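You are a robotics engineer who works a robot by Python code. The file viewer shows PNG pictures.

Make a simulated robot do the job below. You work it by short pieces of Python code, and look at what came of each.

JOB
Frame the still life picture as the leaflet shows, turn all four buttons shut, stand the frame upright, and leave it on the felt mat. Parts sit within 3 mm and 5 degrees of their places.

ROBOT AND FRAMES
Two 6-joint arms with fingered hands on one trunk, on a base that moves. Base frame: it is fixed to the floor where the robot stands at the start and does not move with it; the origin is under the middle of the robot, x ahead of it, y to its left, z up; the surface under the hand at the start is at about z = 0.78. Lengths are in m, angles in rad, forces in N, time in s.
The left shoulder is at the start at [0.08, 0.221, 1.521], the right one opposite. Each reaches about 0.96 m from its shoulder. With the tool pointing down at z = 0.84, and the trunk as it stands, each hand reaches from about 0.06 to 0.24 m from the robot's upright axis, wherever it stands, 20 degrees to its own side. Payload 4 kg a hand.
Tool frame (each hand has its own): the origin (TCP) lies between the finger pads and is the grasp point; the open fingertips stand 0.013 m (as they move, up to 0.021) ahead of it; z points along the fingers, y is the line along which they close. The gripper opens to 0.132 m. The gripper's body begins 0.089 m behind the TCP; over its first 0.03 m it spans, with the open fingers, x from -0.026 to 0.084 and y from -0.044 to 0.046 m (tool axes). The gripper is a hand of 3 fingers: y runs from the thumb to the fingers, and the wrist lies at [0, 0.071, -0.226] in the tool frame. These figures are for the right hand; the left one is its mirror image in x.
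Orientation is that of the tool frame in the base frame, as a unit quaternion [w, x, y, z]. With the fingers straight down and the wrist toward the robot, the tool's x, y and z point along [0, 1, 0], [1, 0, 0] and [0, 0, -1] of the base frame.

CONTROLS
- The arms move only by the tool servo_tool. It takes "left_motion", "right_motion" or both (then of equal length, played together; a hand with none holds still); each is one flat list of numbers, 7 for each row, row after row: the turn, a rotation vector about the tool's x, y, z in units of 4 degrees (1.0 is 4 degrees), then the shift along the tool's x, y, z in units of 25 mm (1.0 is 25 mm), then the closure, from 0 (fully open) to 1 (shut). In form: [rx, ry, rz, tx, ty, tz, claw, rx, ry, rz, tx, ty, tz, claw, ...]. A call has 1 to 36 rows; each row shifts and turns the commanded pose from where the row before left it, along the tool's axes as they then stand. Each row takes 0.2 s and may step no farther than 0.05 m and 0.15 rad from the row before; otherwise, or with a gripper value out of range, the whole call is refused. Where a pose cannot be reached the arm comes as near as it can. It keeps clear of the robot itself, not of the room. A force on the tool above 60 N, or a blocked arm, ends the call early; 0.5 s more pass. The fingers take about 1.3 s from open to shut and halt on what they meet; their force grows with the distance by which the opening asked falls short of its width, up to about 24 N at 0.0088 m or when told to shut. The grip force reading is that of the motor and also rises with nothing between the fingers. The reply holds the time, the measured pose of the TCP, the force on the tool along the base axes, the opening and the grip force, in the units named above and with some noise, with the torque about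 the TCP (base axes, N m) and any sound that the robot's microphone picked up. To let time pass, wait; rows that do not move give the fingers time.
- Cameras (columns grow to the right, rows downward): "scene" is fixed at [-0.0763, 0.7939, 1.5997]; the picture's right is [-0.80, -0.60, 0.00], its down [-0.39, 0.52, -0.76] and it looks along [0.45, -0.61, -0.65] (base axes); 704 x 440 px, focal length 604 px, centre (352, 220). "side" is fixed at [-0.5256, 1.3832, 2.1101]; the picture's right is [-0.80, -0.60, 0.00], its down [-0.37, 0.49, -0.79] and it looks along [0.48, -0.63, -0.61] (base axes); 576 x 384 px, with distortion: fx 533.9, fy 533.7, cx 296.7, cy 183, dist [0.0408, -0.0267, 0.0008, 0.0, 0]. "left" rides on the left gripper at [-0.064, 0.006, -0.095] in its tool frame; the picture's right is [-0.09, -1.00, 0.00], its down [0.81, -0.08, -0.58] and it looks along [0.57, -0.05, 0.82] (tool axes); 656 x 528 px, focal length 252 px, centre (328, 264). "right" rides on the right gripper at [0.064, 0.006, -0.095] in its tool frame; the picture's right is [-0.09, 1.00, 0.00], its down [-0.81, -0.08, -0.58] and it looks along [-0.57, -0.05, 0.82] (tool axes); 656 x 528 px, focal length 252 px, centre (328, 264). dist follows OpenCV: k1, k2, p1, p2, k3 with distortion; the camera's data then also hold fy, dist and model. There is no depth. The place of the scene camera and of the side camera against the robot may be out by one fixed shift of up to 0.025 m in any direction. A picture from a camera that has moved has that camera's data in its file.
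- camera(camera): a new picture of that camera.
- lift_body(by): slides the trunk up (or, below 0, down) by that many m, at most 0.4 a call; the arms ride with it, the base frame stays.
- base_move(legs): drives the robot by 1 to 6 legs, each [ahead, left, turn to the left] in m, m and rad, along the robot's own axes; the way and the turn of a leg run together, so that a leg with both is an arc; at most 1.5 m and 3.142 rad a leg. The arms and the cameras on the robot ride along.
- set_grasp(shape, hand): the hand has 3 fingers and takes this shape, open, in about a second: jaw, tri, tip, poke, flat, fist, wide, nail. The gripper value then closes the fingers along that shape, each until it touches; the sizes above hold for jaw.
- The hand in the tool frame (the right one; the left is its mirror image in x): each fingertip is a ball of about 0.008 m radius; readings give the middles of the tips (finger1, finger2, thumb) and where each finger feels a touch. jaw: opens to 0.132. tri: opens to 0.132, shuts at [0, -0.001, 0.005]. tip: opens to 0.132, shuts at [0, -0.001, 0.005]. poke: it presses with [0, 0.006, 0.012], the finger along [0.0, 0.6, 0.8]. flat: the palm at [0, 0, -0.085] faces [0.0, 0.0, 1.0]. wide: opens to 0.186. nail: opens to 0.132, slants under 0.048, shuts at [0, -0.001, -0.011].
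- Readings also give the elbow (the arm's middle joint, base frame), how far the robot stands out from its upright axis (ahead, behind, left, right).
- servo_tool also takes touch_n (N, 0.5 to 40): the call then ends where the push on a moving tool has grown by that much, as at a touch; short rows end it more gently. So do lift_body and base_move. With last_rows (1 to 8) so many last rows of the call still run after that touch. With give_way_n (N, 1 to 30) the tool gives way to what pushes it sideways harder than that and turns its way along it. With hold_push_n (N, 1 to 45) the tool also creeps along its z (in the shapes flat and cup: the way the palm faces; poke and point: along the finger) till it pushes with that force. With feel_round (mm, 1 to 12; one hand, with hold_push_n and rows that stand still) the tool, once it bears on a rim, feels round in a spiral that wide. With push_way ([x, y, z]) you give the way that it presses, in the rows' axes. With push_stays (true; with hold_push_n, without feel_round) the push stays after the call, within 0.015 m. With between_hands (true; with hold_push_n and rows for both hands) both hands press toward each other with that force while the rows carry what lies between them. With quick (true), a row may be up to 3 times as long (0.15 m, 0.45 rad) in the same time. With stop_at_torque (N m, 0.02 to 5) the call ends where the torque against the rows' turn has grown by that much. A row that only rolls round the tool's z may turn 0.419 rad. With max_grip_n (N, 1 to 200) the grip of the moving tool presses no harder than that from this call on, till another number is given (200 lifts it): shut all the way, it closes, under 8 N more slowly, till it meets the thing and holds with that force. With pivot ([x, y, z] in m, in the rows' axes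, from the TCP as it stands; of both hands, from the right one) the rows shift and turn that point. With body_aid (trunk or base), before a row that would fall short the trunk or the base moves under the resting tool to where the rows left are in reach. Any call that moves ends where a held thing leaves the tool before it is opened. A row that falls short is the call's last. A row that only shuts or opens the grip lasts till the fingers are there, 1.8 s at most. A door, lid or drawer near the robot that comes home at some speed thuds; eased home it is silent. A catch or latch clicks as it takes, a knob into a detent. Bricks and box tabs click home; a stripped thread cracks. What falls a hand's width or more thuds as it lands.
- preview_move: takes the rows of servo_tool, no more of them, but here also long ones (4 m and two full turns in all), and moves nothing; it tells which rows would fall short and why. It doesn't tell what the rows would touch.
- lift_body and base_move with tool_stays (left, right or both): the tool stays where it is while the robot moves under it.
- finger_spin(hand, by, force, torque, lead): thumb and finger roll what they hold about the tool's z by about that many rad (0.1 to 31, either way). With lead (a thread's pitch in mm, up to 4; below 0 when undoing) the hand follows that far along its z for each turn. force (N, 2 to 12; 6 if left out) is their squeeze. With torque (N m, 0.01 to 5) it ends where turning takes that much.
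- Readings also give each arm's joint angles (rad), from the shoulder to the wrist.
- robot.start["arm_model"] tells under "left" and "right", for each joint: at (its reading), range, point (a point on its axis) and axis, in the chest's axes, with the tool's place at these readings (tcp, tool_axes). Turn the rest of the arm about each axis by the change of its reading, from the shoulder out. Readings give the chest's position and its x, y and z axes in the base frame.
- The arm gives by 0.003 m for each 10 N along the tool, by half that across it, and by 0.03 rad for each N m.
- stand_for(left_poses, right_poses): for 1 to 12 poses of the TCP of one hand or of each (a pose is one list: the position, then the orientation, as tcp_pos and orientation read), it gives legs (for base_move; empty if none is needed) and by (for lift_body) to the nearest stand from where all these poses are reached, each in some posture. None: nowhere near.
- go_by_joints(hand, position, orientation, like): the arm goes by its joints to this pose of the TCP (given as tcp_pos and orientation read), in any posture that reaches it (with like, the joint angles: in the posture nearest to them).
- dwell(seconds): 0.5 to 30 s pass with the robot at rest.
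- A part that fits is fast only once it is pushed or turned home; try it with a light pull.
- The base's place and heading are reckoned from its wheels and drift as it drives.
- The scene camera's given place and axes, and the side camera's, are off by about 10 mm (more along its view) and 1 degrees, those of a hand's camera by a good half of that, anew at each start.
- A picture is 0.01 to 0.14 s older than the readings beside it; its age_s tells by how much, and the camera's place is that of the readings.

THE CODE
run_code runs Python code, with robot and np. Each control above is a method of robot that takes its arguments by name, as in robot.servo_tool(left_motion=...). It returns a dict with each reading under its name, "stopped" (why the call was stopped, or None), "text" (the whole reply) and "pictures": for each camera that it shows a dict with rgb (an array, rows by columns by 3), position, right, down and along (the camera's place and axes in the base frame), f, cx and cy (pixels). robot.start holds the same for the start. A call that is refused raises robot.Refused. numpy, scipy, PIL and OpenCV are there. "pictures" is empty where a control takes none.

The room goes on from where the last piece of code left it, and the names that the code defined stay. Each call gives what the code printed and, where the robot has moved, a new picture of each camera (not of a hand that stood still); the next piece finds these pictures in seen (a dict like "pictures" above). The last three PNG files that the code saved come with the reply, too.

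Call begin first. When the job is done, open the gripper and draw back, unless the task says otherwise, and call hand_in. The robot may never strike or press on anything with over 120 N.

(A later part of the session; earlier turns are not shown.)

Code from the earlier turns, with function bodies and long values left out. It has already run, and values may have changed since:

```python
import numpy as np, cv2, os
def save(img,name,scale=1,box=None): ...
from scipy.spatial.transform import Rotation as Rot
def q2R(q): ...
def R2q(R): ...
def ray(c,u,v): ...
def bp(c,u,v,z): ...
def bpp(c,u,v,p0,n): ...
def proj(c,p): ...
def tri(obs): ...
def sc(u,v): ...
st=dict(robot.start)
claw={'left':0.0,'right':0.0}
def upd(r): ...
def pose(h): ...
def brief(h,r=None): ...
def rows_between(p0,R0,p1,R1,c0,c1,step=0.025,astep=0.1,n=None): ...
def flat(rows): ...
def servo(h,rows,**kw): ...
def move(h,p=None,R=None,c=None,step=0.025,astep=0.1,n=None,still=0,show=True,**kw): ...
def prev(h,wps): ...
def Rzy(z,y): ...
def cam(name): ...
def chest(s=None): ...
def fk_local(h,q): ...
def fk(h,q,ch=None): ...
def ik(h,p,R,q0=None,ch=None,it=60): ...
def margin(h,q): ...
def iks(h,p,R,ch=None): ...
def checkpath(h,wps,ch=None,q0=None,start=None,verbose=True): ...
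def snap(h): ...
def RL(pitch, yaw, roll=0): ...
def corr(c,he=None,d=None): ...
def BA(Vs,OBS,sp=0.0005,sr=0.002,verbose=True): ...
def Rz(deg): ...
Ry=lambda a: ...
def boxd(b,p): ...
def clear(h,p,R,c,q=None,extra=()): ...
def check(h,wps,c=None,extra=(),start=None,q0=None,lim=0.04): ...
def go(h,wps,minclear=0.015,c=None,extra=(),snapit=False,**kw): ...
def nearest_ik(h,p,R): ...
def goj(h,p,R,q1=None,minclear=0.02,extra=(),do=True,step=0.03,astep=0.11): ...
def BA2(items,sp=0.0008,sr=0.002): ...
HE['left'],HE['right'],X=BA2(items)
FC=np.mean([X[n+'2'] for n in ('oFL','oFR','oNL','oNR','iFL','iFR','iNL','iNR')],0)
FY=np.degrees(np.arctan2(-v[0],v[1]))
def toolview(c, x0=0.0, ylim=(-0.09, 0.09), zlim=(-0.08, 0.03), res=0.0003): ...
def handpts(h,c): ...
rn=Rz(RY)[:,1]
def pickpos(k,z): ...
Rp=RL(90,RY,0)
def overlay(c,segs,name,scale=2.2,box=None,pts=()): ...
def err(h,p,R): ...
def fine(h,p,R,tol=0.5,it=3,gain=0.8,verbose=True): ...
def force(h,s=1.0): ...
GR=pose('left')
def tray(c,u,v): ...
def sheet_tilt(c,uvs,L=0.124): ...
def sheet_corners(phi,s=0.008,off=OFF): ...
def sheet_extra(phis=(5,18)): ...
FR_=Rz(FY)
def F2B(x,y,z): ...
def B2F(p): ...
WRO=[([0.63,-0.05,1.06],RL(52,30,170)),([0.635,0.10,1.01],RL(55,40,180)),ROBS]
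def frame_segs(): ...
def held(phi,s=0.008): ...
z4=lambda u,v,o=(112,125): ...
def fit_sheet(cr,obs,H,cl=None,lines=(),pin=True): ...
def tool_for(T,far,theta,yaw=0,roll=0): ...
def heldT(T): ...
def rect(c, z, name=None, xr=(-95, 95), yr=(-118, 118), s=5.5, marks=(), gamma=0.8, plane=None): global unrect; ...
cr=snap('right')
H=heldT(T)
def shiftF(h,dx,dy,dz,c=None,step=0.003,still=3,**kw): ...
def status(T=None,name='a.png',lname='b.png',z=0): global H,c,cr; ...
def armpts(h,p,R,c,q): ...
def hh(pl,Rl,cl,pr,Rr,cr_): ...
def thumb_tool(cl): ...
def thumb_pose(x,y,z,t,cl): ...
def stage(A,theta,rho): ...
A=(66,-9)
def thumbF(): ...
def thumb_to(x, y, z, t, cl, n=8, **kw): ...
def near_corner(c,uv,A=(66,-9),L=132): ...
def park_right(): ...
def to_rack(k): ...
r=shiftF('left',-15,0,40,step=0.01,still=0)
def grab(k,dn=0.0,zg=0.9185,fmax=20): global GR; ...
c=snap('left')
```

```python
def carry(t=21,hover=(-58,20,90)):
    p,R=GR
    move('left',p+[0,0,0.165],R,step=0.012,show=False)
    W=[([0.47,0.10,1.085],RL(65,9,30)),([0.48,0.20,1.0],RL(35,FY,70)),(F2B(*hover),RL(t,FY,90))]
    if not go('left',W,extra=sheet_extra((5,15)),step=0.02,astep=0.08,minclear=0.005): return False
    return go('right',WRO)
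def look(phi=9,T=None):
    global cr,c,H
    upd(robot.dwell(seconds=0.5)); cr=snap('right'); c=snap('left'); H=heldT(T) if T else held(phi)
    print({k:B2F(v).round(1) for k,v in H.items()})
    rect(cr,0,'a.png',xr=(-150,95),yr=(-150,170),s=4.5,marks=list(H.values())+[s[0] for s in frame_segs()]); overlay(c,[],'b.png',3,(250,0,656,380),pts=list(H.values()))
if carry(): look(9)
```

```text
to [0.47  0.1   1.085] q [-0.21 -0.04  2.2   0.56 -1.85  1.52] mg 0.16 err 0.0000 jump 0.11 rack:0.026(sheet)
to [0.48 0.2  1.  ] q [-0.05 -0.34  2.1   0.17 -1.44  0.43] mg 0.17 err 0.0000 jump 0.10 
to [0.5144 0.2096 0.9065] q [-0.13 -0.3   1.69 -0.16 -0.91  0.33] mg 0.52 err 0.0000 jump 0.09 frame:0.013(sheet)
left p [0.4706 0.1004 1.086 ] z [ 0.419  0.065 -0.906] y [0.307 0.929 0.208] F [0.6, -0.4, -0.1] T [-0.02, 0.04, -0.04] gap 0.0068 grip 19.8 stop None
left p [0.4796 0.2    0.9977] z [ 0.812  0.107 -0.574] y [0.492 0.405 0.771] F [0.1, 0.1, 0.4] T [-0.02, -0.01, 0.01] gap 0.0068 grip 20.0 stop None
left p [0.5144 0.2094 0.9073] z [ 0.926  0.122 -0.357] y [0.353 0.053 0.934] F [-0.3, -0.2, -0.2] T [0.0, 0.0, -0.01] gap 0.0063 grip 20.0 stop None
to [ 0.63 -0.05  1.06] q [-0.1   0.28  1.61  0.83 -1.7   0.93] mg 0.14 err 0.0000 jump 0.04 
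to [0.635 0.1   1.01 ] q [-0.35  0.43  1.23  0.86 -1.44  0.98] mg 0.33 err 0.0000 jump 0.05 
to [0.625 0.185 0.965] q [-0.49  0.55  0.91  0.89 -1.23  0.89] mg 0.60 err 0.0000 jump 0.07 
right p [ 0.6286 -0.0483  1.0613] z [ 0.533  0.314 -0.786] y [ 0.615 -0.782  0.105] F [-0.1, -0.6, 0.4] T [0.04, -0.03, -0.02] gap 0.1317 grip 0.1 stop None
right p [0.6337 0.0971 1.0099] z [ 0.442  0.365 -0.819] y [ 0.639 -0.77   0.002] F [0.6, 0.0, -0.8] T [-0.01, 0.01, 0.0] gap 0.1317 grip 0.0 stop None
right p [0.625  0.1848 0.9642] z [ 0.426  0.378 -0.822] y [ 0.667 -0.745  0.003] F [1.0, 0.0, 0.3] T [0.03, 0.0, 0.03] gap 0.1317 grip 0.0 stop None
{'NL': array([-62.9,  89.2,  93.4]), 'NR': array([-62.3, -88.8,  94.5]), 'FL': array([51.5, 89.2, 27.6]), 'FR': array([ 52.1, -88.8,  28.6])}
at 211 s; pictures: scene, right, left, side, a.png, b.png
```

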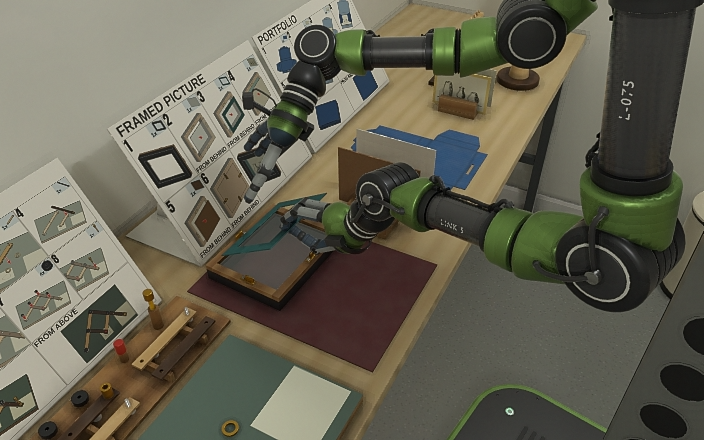

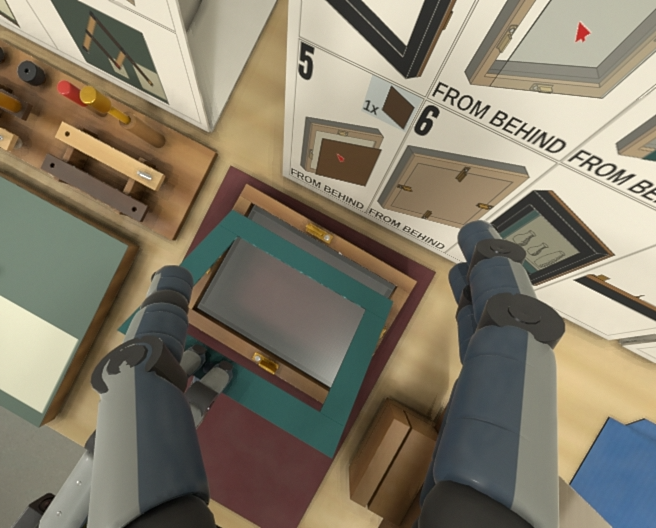

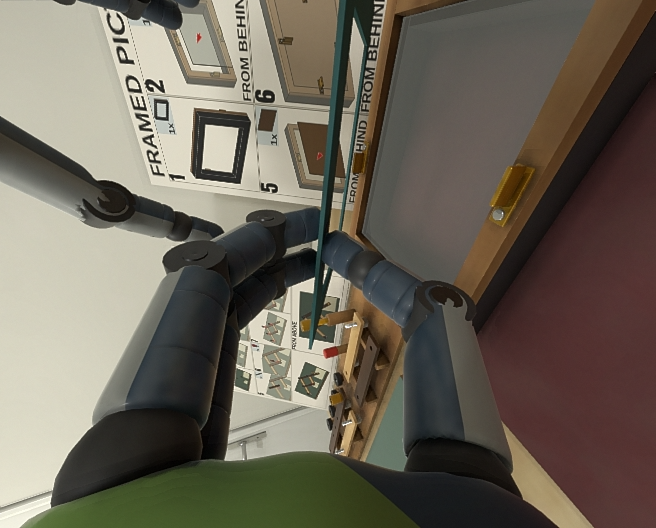

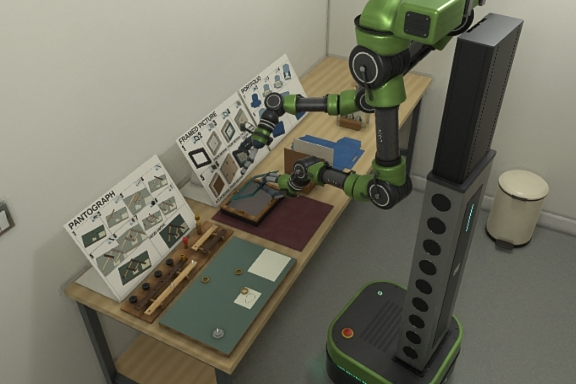

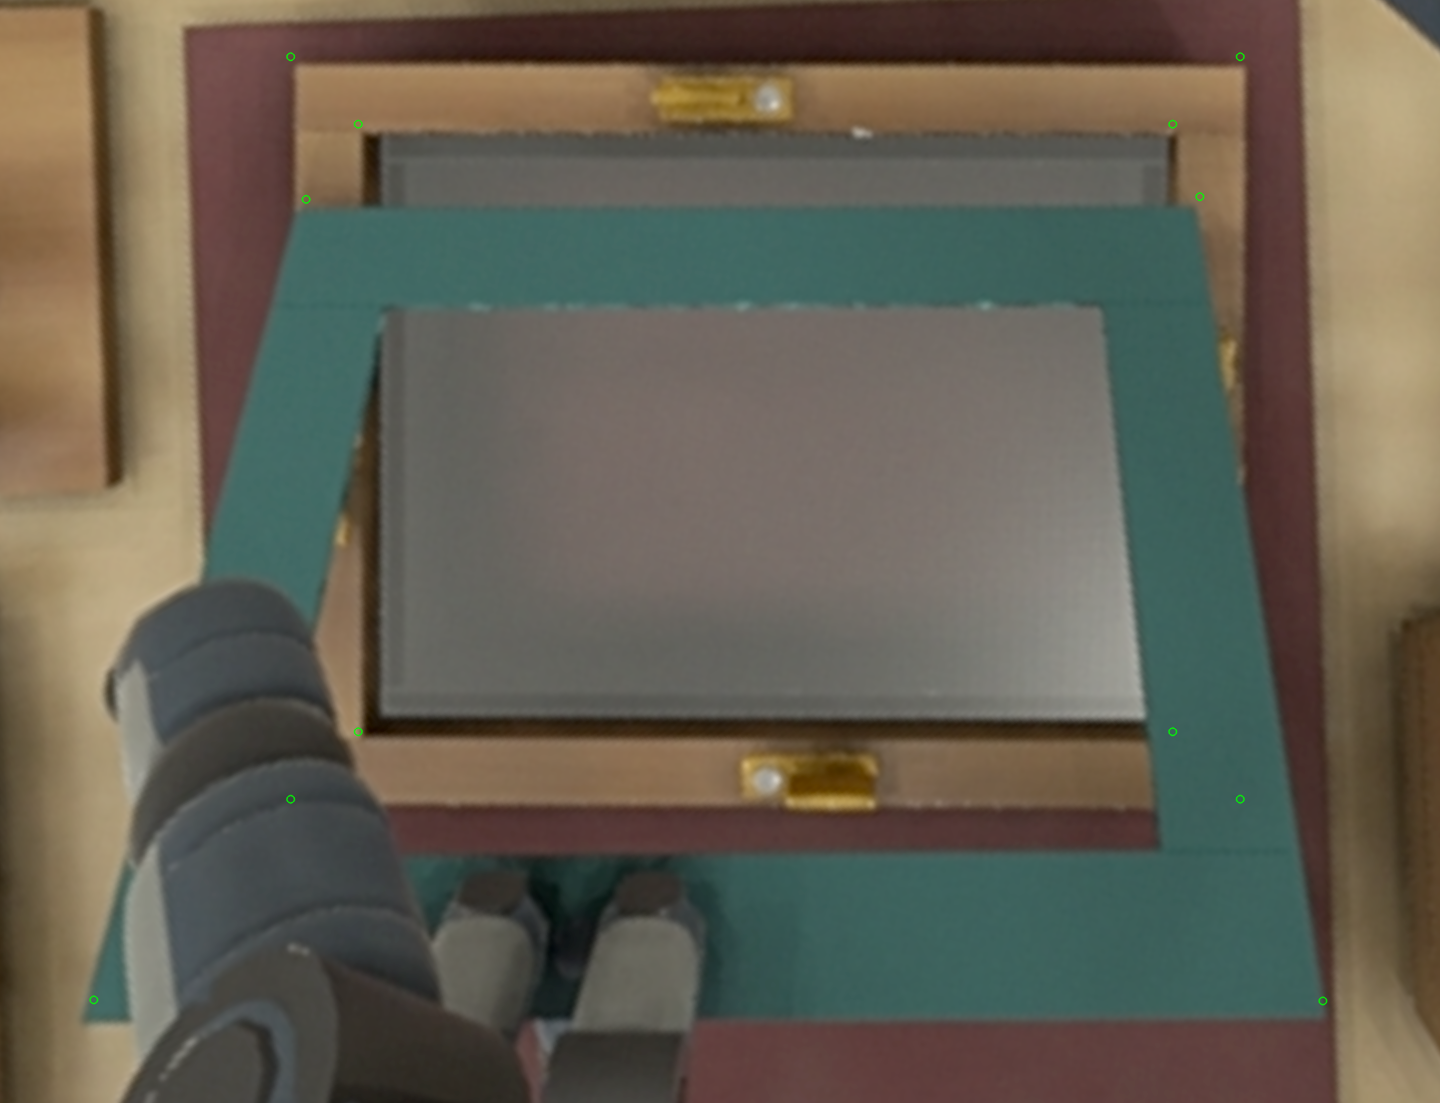

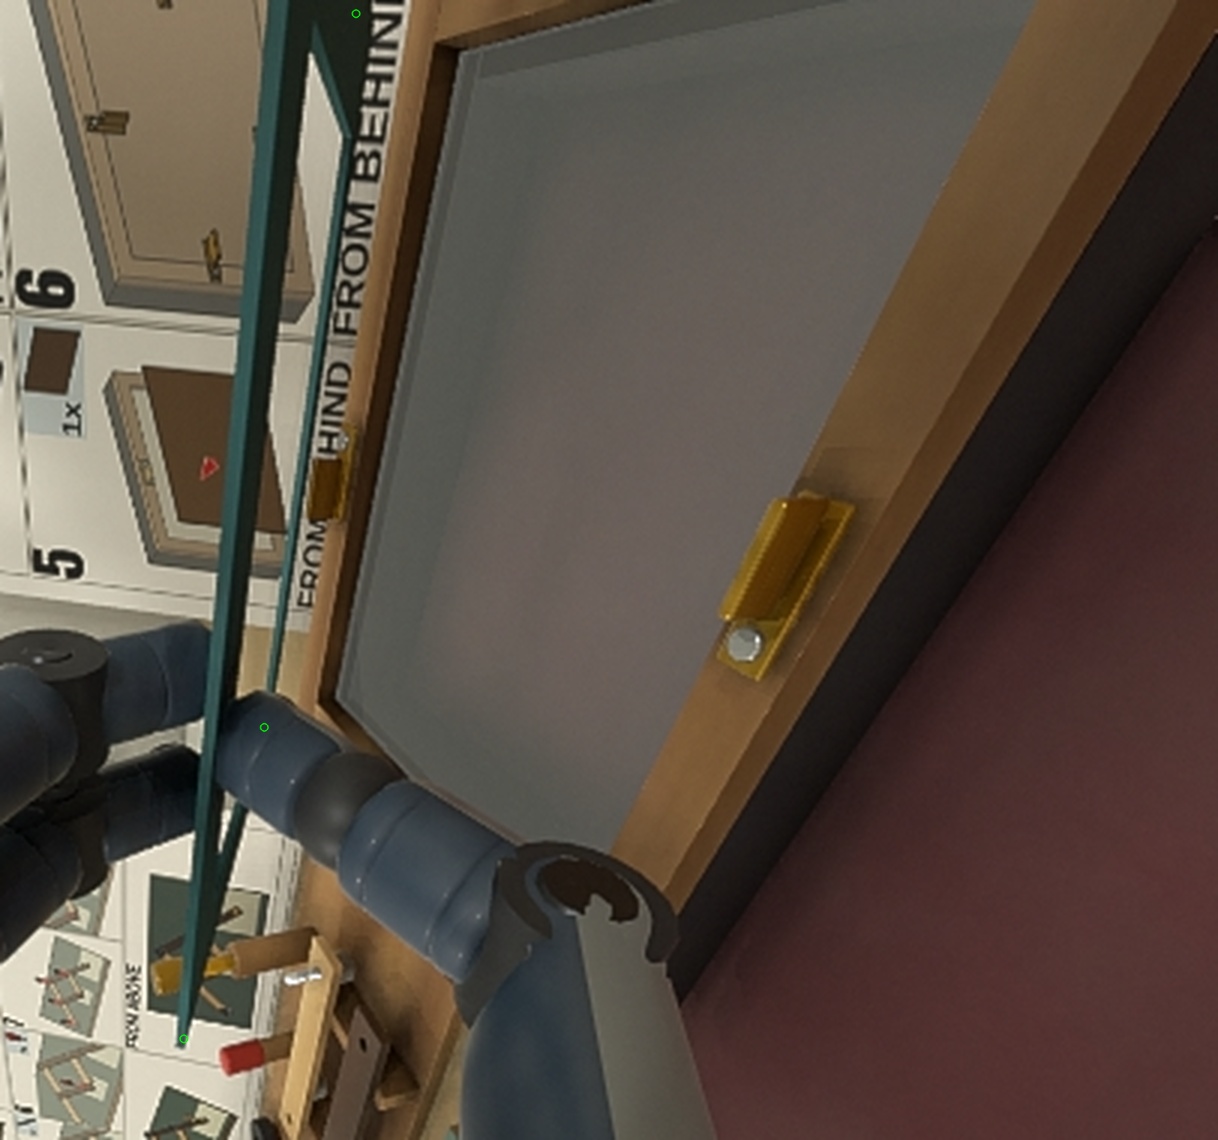

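```python
def sample(c,Pf):
    cc=corr(c); Pw=FC+np.array(Pf)@FR_.T/1000; d=Pw-cc['position']; zz=d@cc['along']
    u=cc['cx']+cc['f']*(d@cc['right'])/zz-0.5; v=cc['cy']+cc['f']*(d@cc['down'])/zz-0.5
    return cv2.remap(np.ascontiguousarray(c['rgb']).astype(np.float32),u.astype(np.float32),v.astype(np.float32),cv2.INTER_CUBIC)
def edge_off(c,p0,along,out,half=5,w=4,z=0):
    a=np.arange(-half,half+.1,1.); b=np.arange(-w,w+.01,0.1); B,A_=np.meshgrid(b,a)
    Pf=np.array([p0[0],p0[1],z])+A_[...,None]*np.array([*along,0])+B[...,None]*np.array([*out,0])
    g=sample(c,Pf)[...,1].mean(0); dg=-np.gradient(g); i=dg.argmax(); m=(dg>0.4*dg[i])&(np.abs(b-b[i])<1.5)
    return (b[m]*dg[m]).sum()/dg[m].sum()
def tie(c):
    fl=edge_off(c,(82.5,60),(0,1),(1,0)); fr=edge_off(c,(82.5,-60),(0,1),(1,0)); l=edge_off(c,(76,105.5),(1,0),(0,1),4); r=edge_off(c,(76,-105.5),(1,0),(0,-1),4)
    dx=(fl+fr)/2; dy=(l-r)/2; print('tie',np.round([fl,fr,l,r],2))
    c['position']=np.array(c['position'])-FR_@np.array([dx,dy,0])/1000
    return dx,dy
ob={k:unrect(*v) for k,v in dict(FL=(297,208),FR=(1197,208),NL=(83,1023),NR=(1327,1018)).items()}
tie(cr)
SC=dict(FL=np.array([66.2,89.3,0.]),FR=np.array([66.2,-89.3,0.]),NL=np.array([-66.2,89.3,0.]),NR=np.array([-66.2,-89.3,0.]))
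T=fit_sheet(cr,ob,H)
def status(T=None,name='a.png',lname='b.png',z=0,dotie=True):
    global cr,c,H
    f=force('left',1.0); print('F(frame)',(FR_.T@f).round(2),'tcp',B2F(pose('left')[0]).round(1),'thumb',thumbF().round(1))
    cr=snap('right'); c=snap('left'); H=heldT(T) if T else {}
    if dotie: tie(cr)
    if T: print({k:B2F(v).round(1) for k,v in H.items()})
    rect(cr,z,name,xr=(-115,95),yr=(-130,130),s=5,marks=list(H.values())+[s[0] for s in frame_segs()])
    if lname: overlay(c,[],lname,2.5,(250,0,656,380),pts=list(H.values()))
p,R=tool_for(T,(59,0.3,7),30); print(B2F(p),R[:,2])
move('left',p,R,step=0.006,astep=0.04,still=3,touch_n=3); fine('left',p,R,tol=0.8,it=2)
status(T)
```

```text
tie [-1.67 -2.05 -1.09  1.  ]
res [ 0.4  0.5  0.7  0.1 -0.3  0.4 -0.6 -0.7 -0.9]
{'FL': array([51.6, 90.9, 29.3]), 'FR': array([ 51.7, -87.7,  28.1]), 'NL': array([-63.1,  90.4,  95.6]), 'NR': array([-62.9, -88.2,  94.4])}
yaw,pitch,roll [ 0.26 30.02  0.43] pinch in sheet [-57.2  19.1  -0.9]
[-50.4348  19.3685  68.0985] [ 0.9266  0.1191 -0.3568]
left p [0.5212 0.209  0.8832] z [ 0.926  0.122 -0.357] y [0.353 0.053 0.934] F [0.4, -0.7, 0.2] T [0.0, -0.01, 0.0] gap 0.0063 grip 19.6 stop None
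  fine [1.01 0.08 0.7 ] [-0.07 -0.09 -0.46]
  fine [1.11 0.28 0.9 ] [-0.15 -0.03  0.08]
F(frame) [ 0.2   0.17 -0.54] tcp [-49.3  19.5  69. ] thumb [-51.2  19.4  61.9]
tie [-1.73 -2.07 -1.15  1.1 ]
{'FL': array([59.9, 89.9,  7.7]), 'FR': array([ 60.3, -88.7,   7.9]), 'NL': array([-54.7,  89.7,  74. ]), 'NR': array([-54.3, -88.9,  74.3])}
at 216 s; pictures: scene, left, side, a.png, b.png
```

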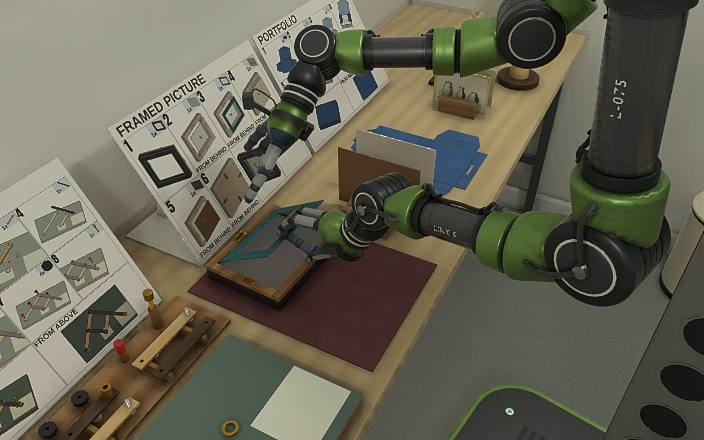

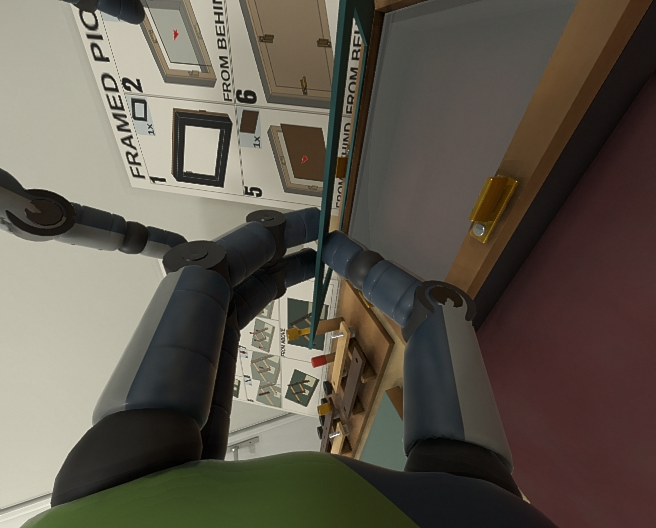

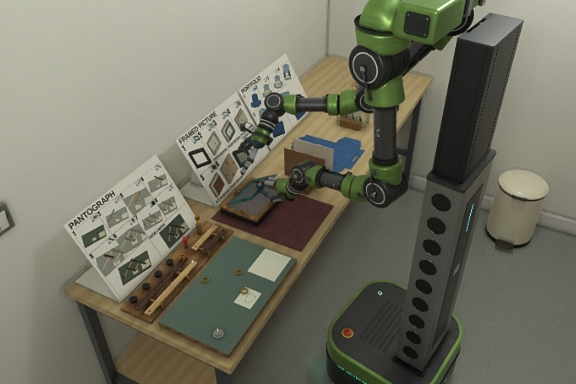

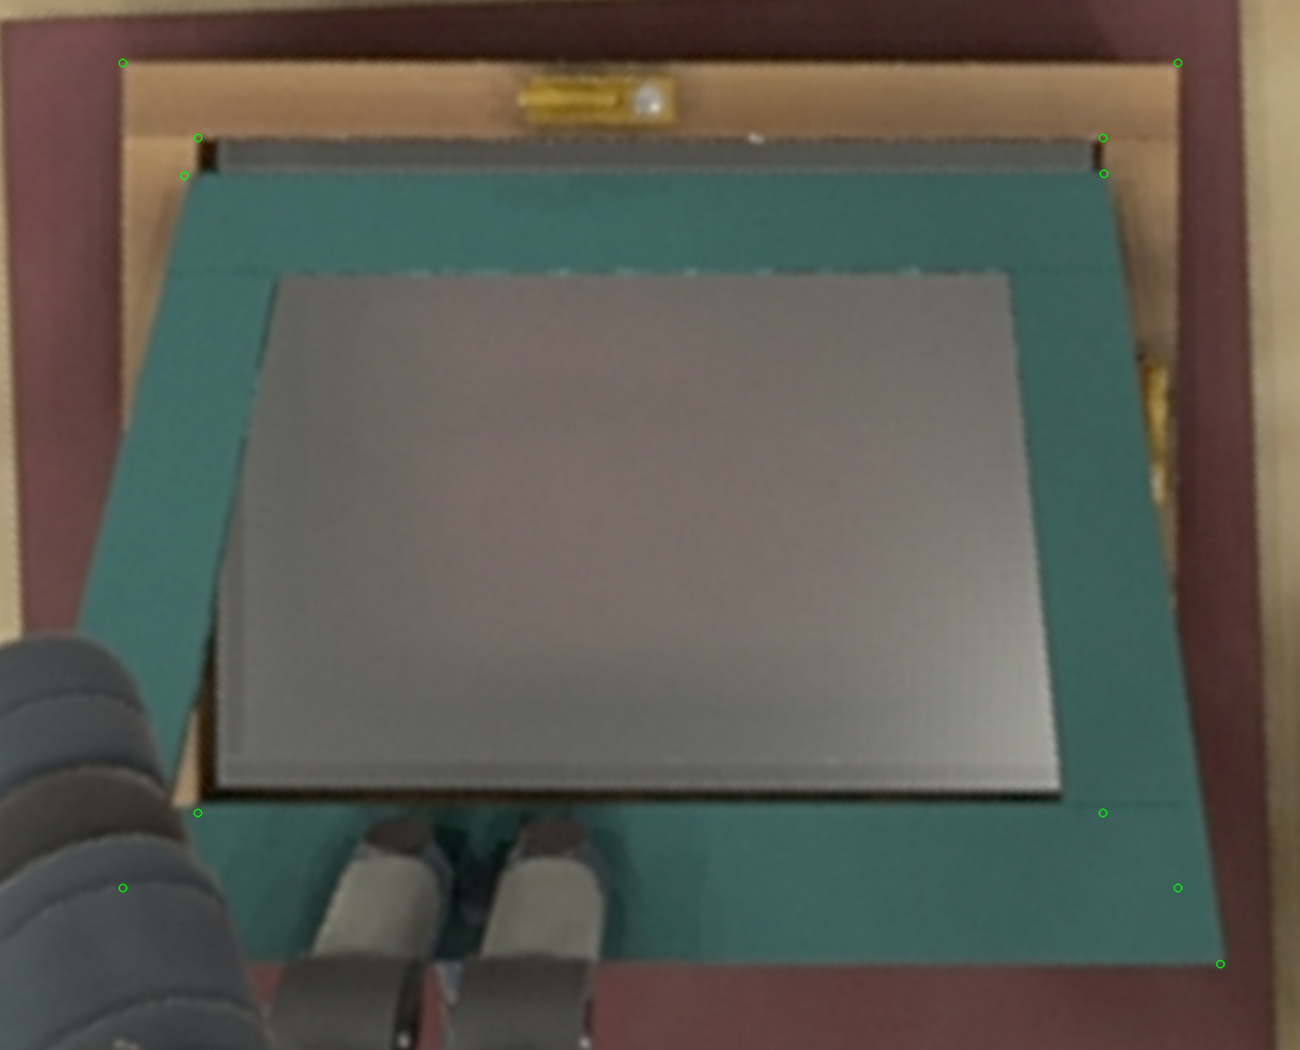

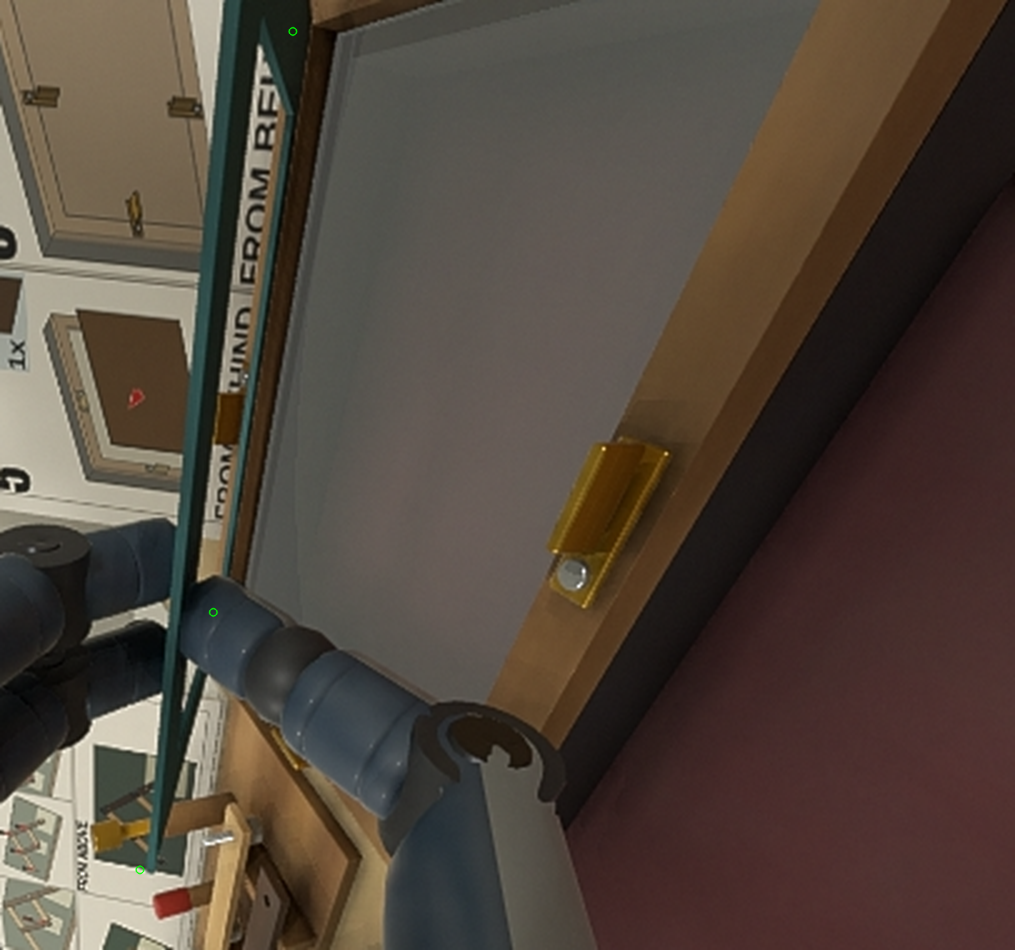

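```python
r=shiftF('left',1,0.3,-12,touch_n=2); print(r['stopped'])
status(T)
```

```text
None
F(frame) [-0.08 -0.11 -0.07] tcp [-48.9  20.2  56.8] thumb [-50.8  20.   49.7]
tie [-1.77 -2.09 -1.12  1.1 ]
{'FL': array([60.4, 90.4, -4.5]), 'FR': array([ 60.7, -88.2,  -4. ]), 'NL': array([-54.2,  90.4,  61.7]), 'NR': array([-54. , -88.2,  62.2])}
at 219 s; pictures: scene, left, side, a.png, b.png
```

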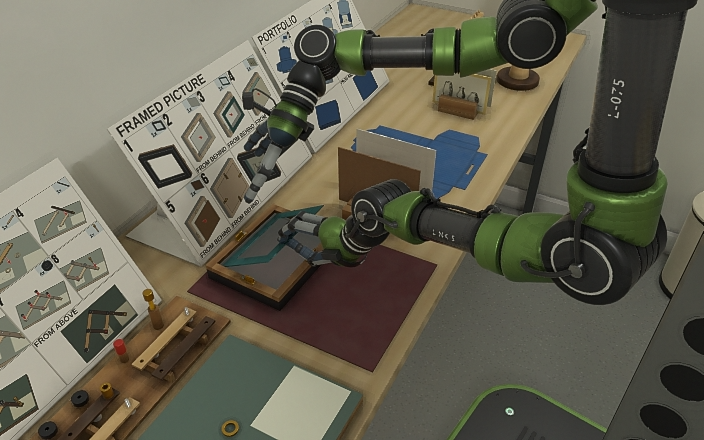

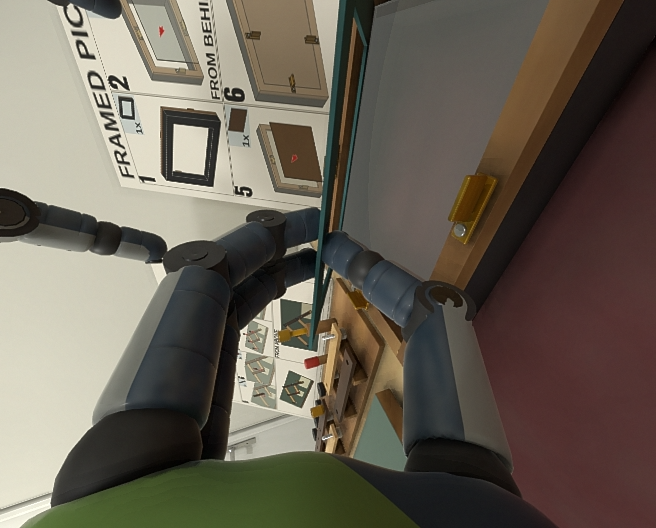

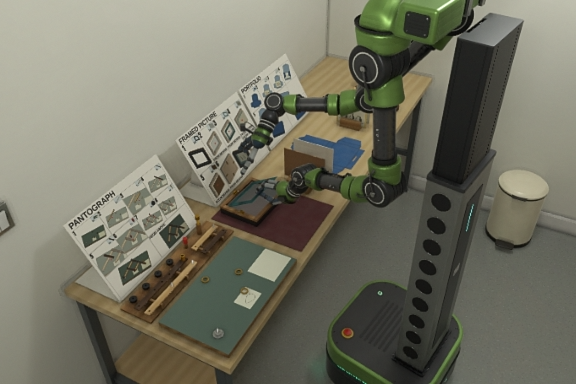

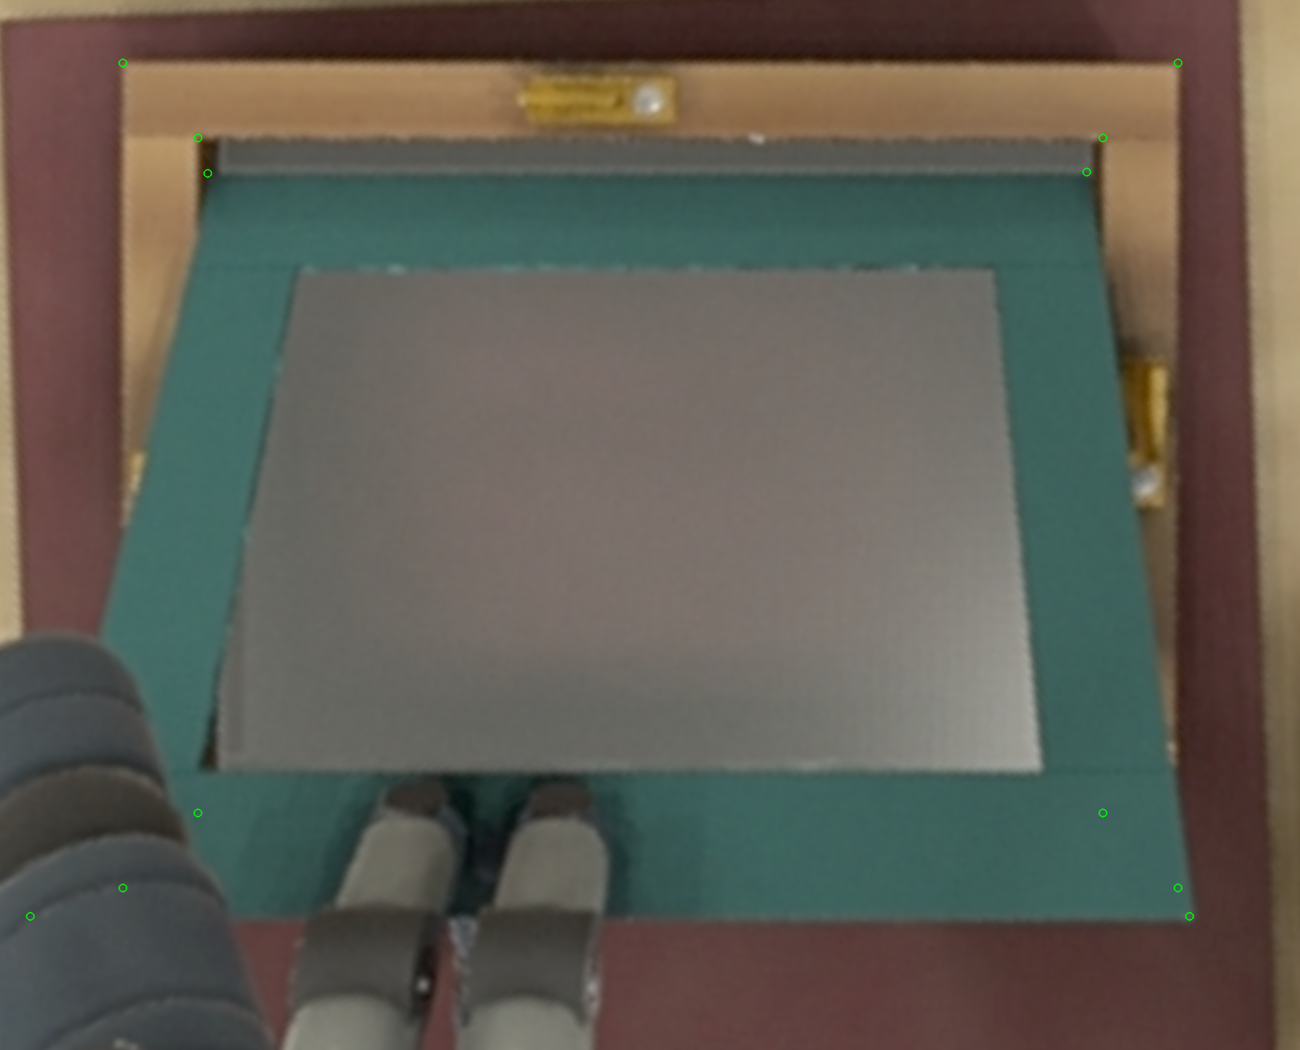

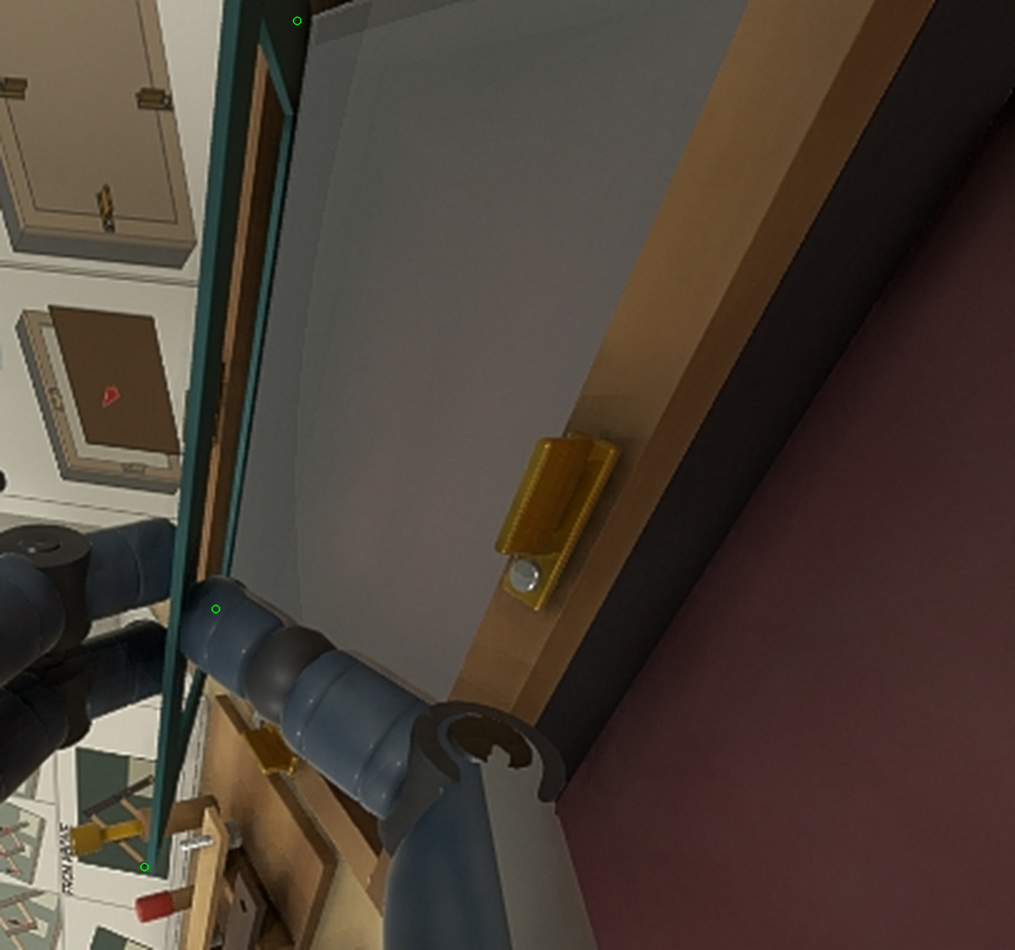

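```python
r=shiftF('left',3,0,-7,touch_n=2); print(r['stopped'])
status(T,name='c.png',lname=None)
ROBS2=([0.675,0.15,0.975],RL(55,48,180))
pp,RR=thumb_pose(-67,20,12,54,0.64); print('hh',hh(pp,RR,0.64,*ROBS2,0))
go('right',[ROBS2])
r=move('left',c=0.9,n=1,still=4); print(st['left_fingertips'])
status(None)
```

```text
None
F(frame) [-0.82  0.67  0.52] tcp [-46.3  18.6  50.9] thumb [-48.1  18.5  43.8]
tie [-1.76 -2.05 -1.14  1.1 ]
{'FL': array([ 63.2,  88.9, -10. ]), 'FR': array([ 63.4, -89.7,  -9.9]), 'NL': array([-51.6,  88.8,  55.9]), 'NR': array([-51.4, -89.8,  56.1])}
hh 0.071
to [0.675 0.15  0.975] q [-0.38  0.74  0.61  0.92 -1.32  0.66] mg 0.58 err 0.0001 jump 0.10 
right p [0.677  0.1508 0.9758] z [ 0.383  0.431 -0.817] y [ 0.747 -0.665 -0.   ] F [-0.6, 0.1, 0.4] T [-0.01, 0.01, 0.0] gap 0.1317 grip 0.1 stop None
left p [0.5264 0.2095 0.8673] z [ 0.926  0.121 -0.358] y [0.353 0.061 0.934] F [-0.1, -0.1, 0.2] T [0.0, -0.01, 0.01] gap 0.0121 grip 0.0 stop None
[[-0.0118, 0.0098, 0.0051], [0.012, 0.0102, 0.0044], [0.0003, -0.0124, 0.0027]]
F(frame) [ 0.11  0.1  -0.16] tcp [-46.   18.4  50.8] thumb [-47.3  18.5  40.9]
tie [-0.05 -0.07  0.04 -0.58]
at 225 s; pictures: scene, right, left, side, c.png, a.png, b.png
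```

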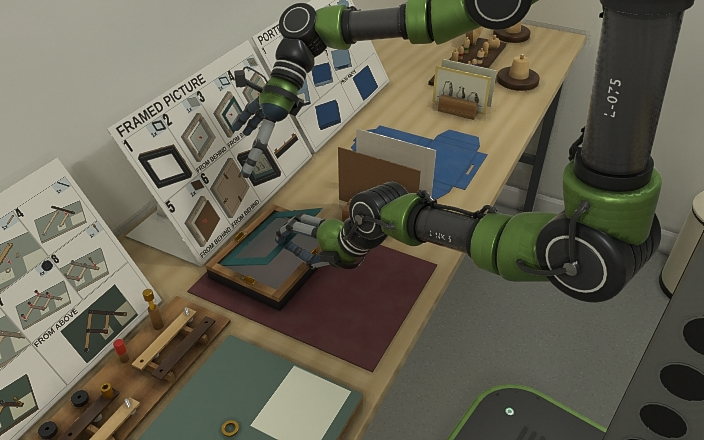

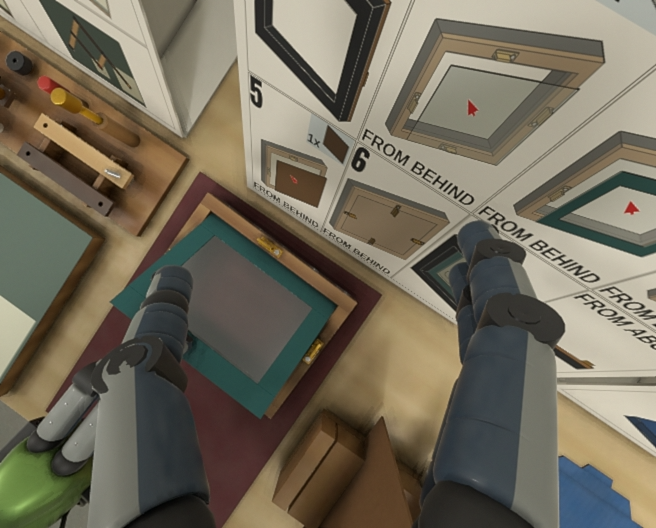

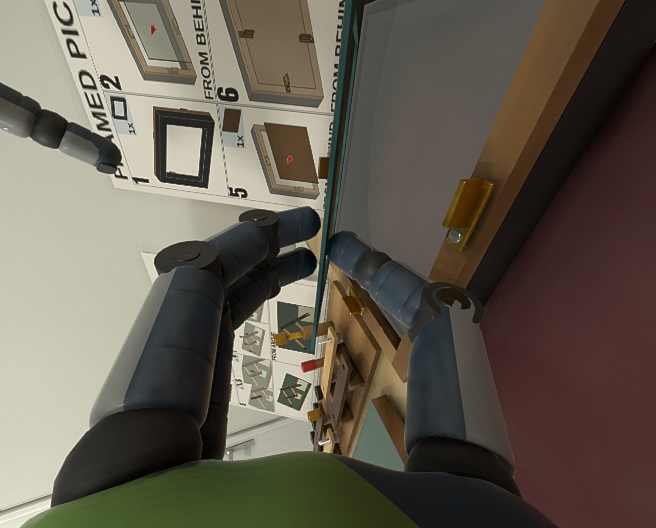

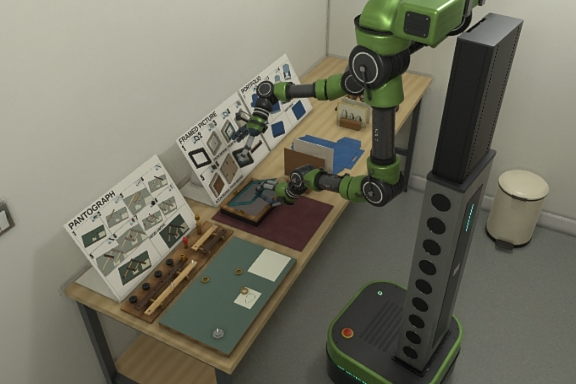

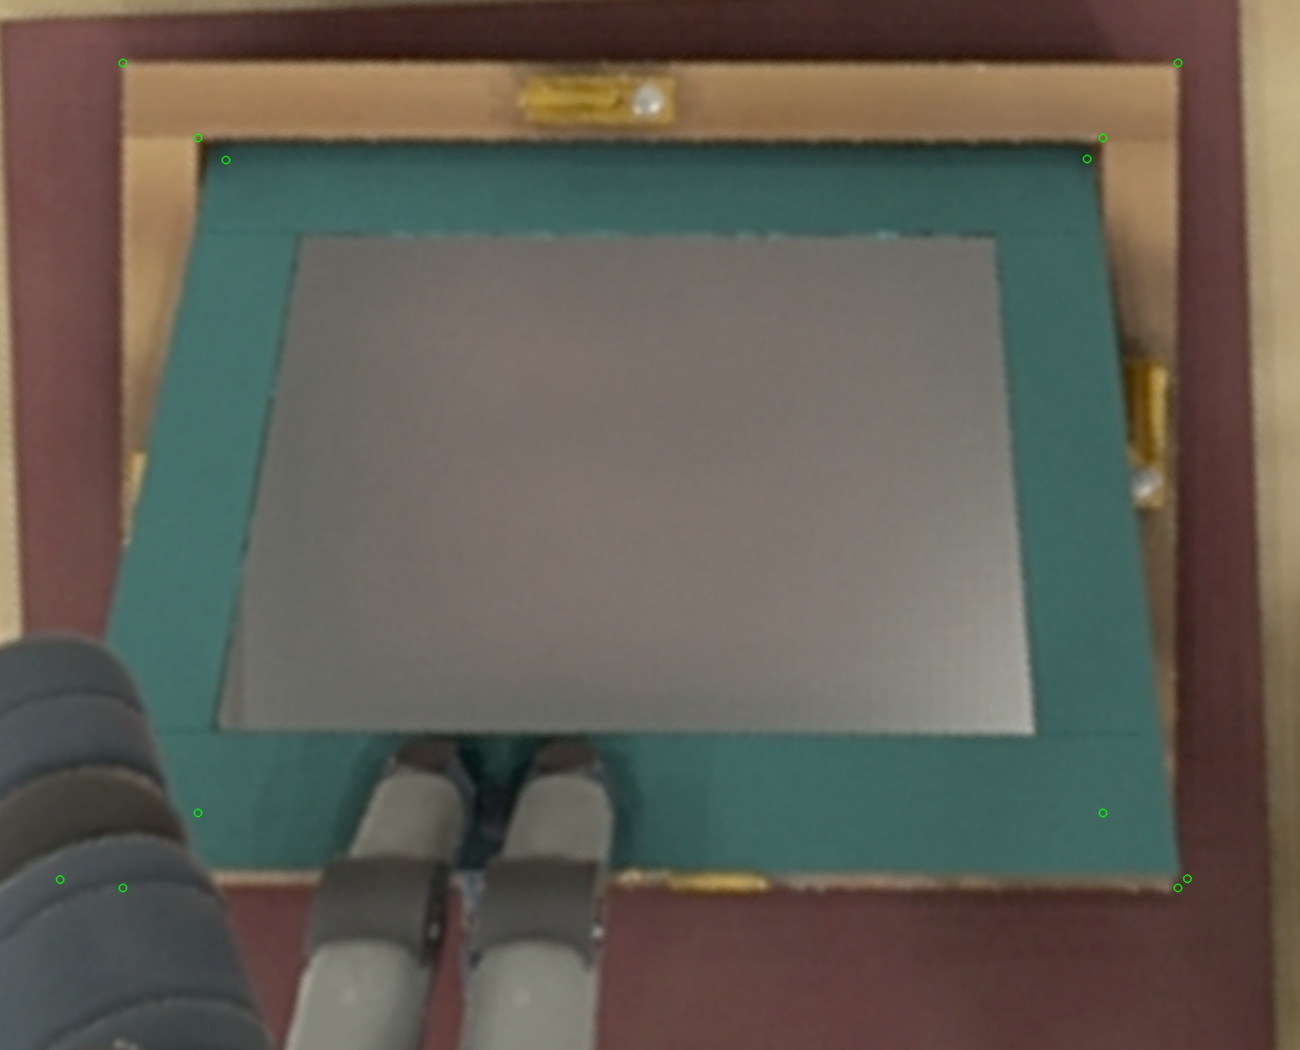

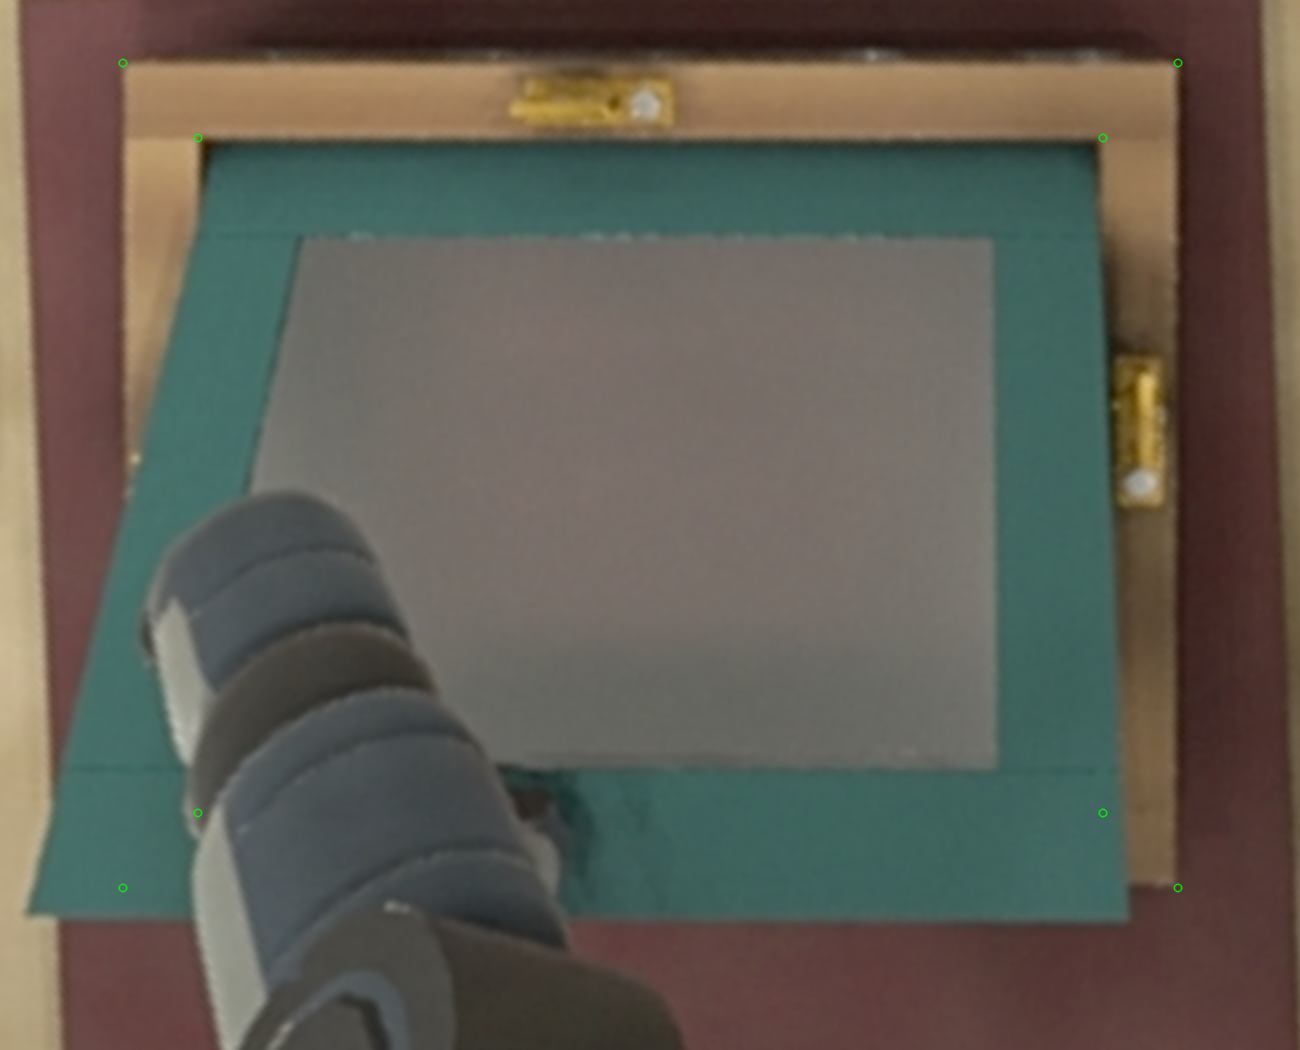

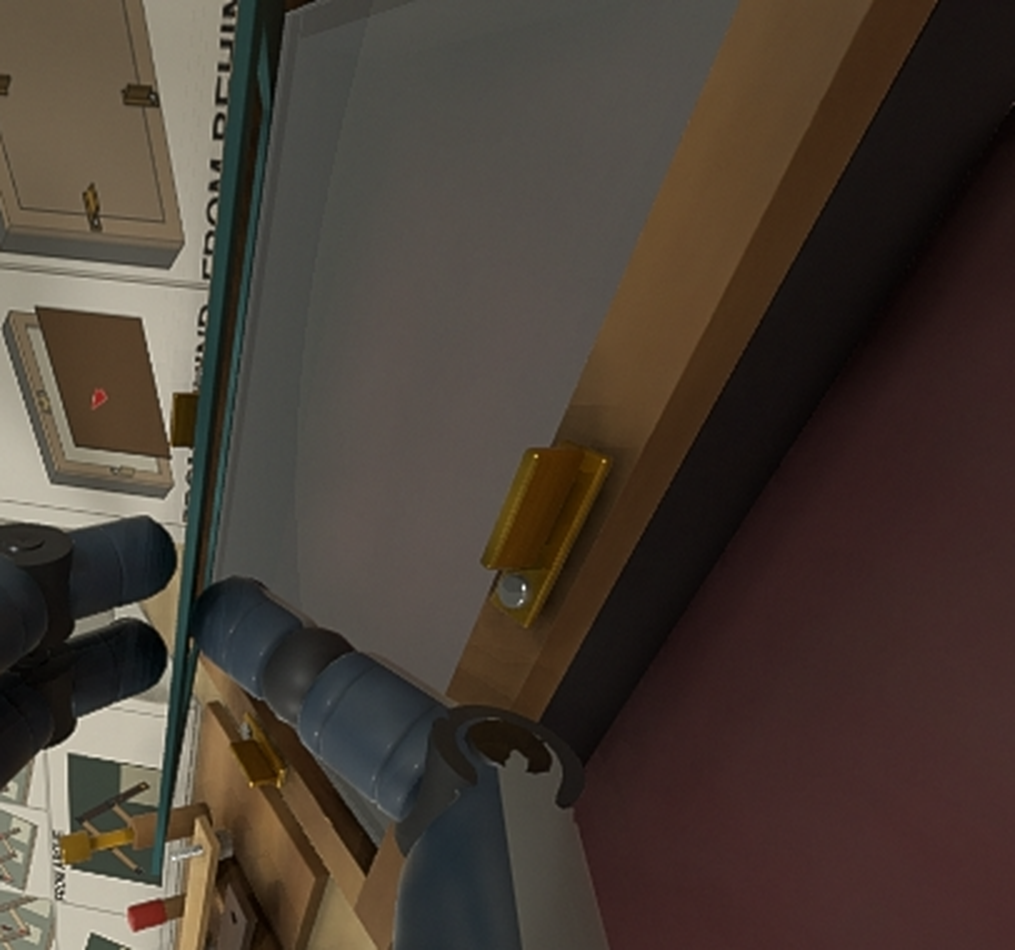

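```python
def thumb_tool(cl): return np.array([0,-(0.0755-0.0655*cl),0.0041]) if cl<0.97 else np.array([0,-0.007,0.0013])
def thumb_to(x,y,z,t,cl,n=8,**kw):
    p0,R0=pose('left'); c0=claw['left']; t0=np.array(st['left_fingertips'][2]); t0[0]=0; a=p0+R0@t0; b=F2B(x,y,z); R1=RL(t,FY,90); rv=Rot.from_matrix(R0.T@R1).as_rotvec()
    t1=thumb_tool(cl) if abs(cl-c0)>1e-3 else t0
    rows=[]; pp,RR=p0,R0; m=max(1,int(abs(cl-c0)/0.028))
    for i in range(1,n+1):
        s=i/n; Ri=R0@Rot.from_rotvec(rv*s).as_matrix(); pi=a+(b-a)*s-Ri@(t0*(1-s)+t1*s)
        cq=c0+(cl-c0)*np.floor(s*m+1e-6)/m
        rows+=rows_between(pp,RR,pi,Ri,cq,cq,n=1); pp,RR=pi,Ri
    rows+=[[0]*6+[cl]]*3
    r=servo('left',rows,**kw); tf=thumbF(); print('thumb',tf.round(1),'want',np.round([x,y,z],1),'rho %.1f'%np.hypot(tf[0]-A[0],tf[2]-A[1]),r['stopped'])
    return r
A=(66.3,-7)
x,z=stage(A,21.5,126.5); thumb_to(x,19,z,30,0.84,n=8)
x,z=stage(A,17,130.5); thumb_to(x,19,z,43,0.74,n=10)
status(None)
```

```text
thumb [-54.9  20.1  33. ] want [-54.1  19.   31.8] rho 127.6 None
thumb [-58.9  19.4  22.2] want [-60.6  19.   23.4] rho 128.6 None
F(frame) [-0.23  0.13 -0.02] tcp [-44.1  19.3  44.5] thumb [-59.4  19.5  21.7]
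tie [-0.16 -0.2  -0.04 -0.5 ]
at 231 s; pictures: scene, left, side, a.png, b.png
```

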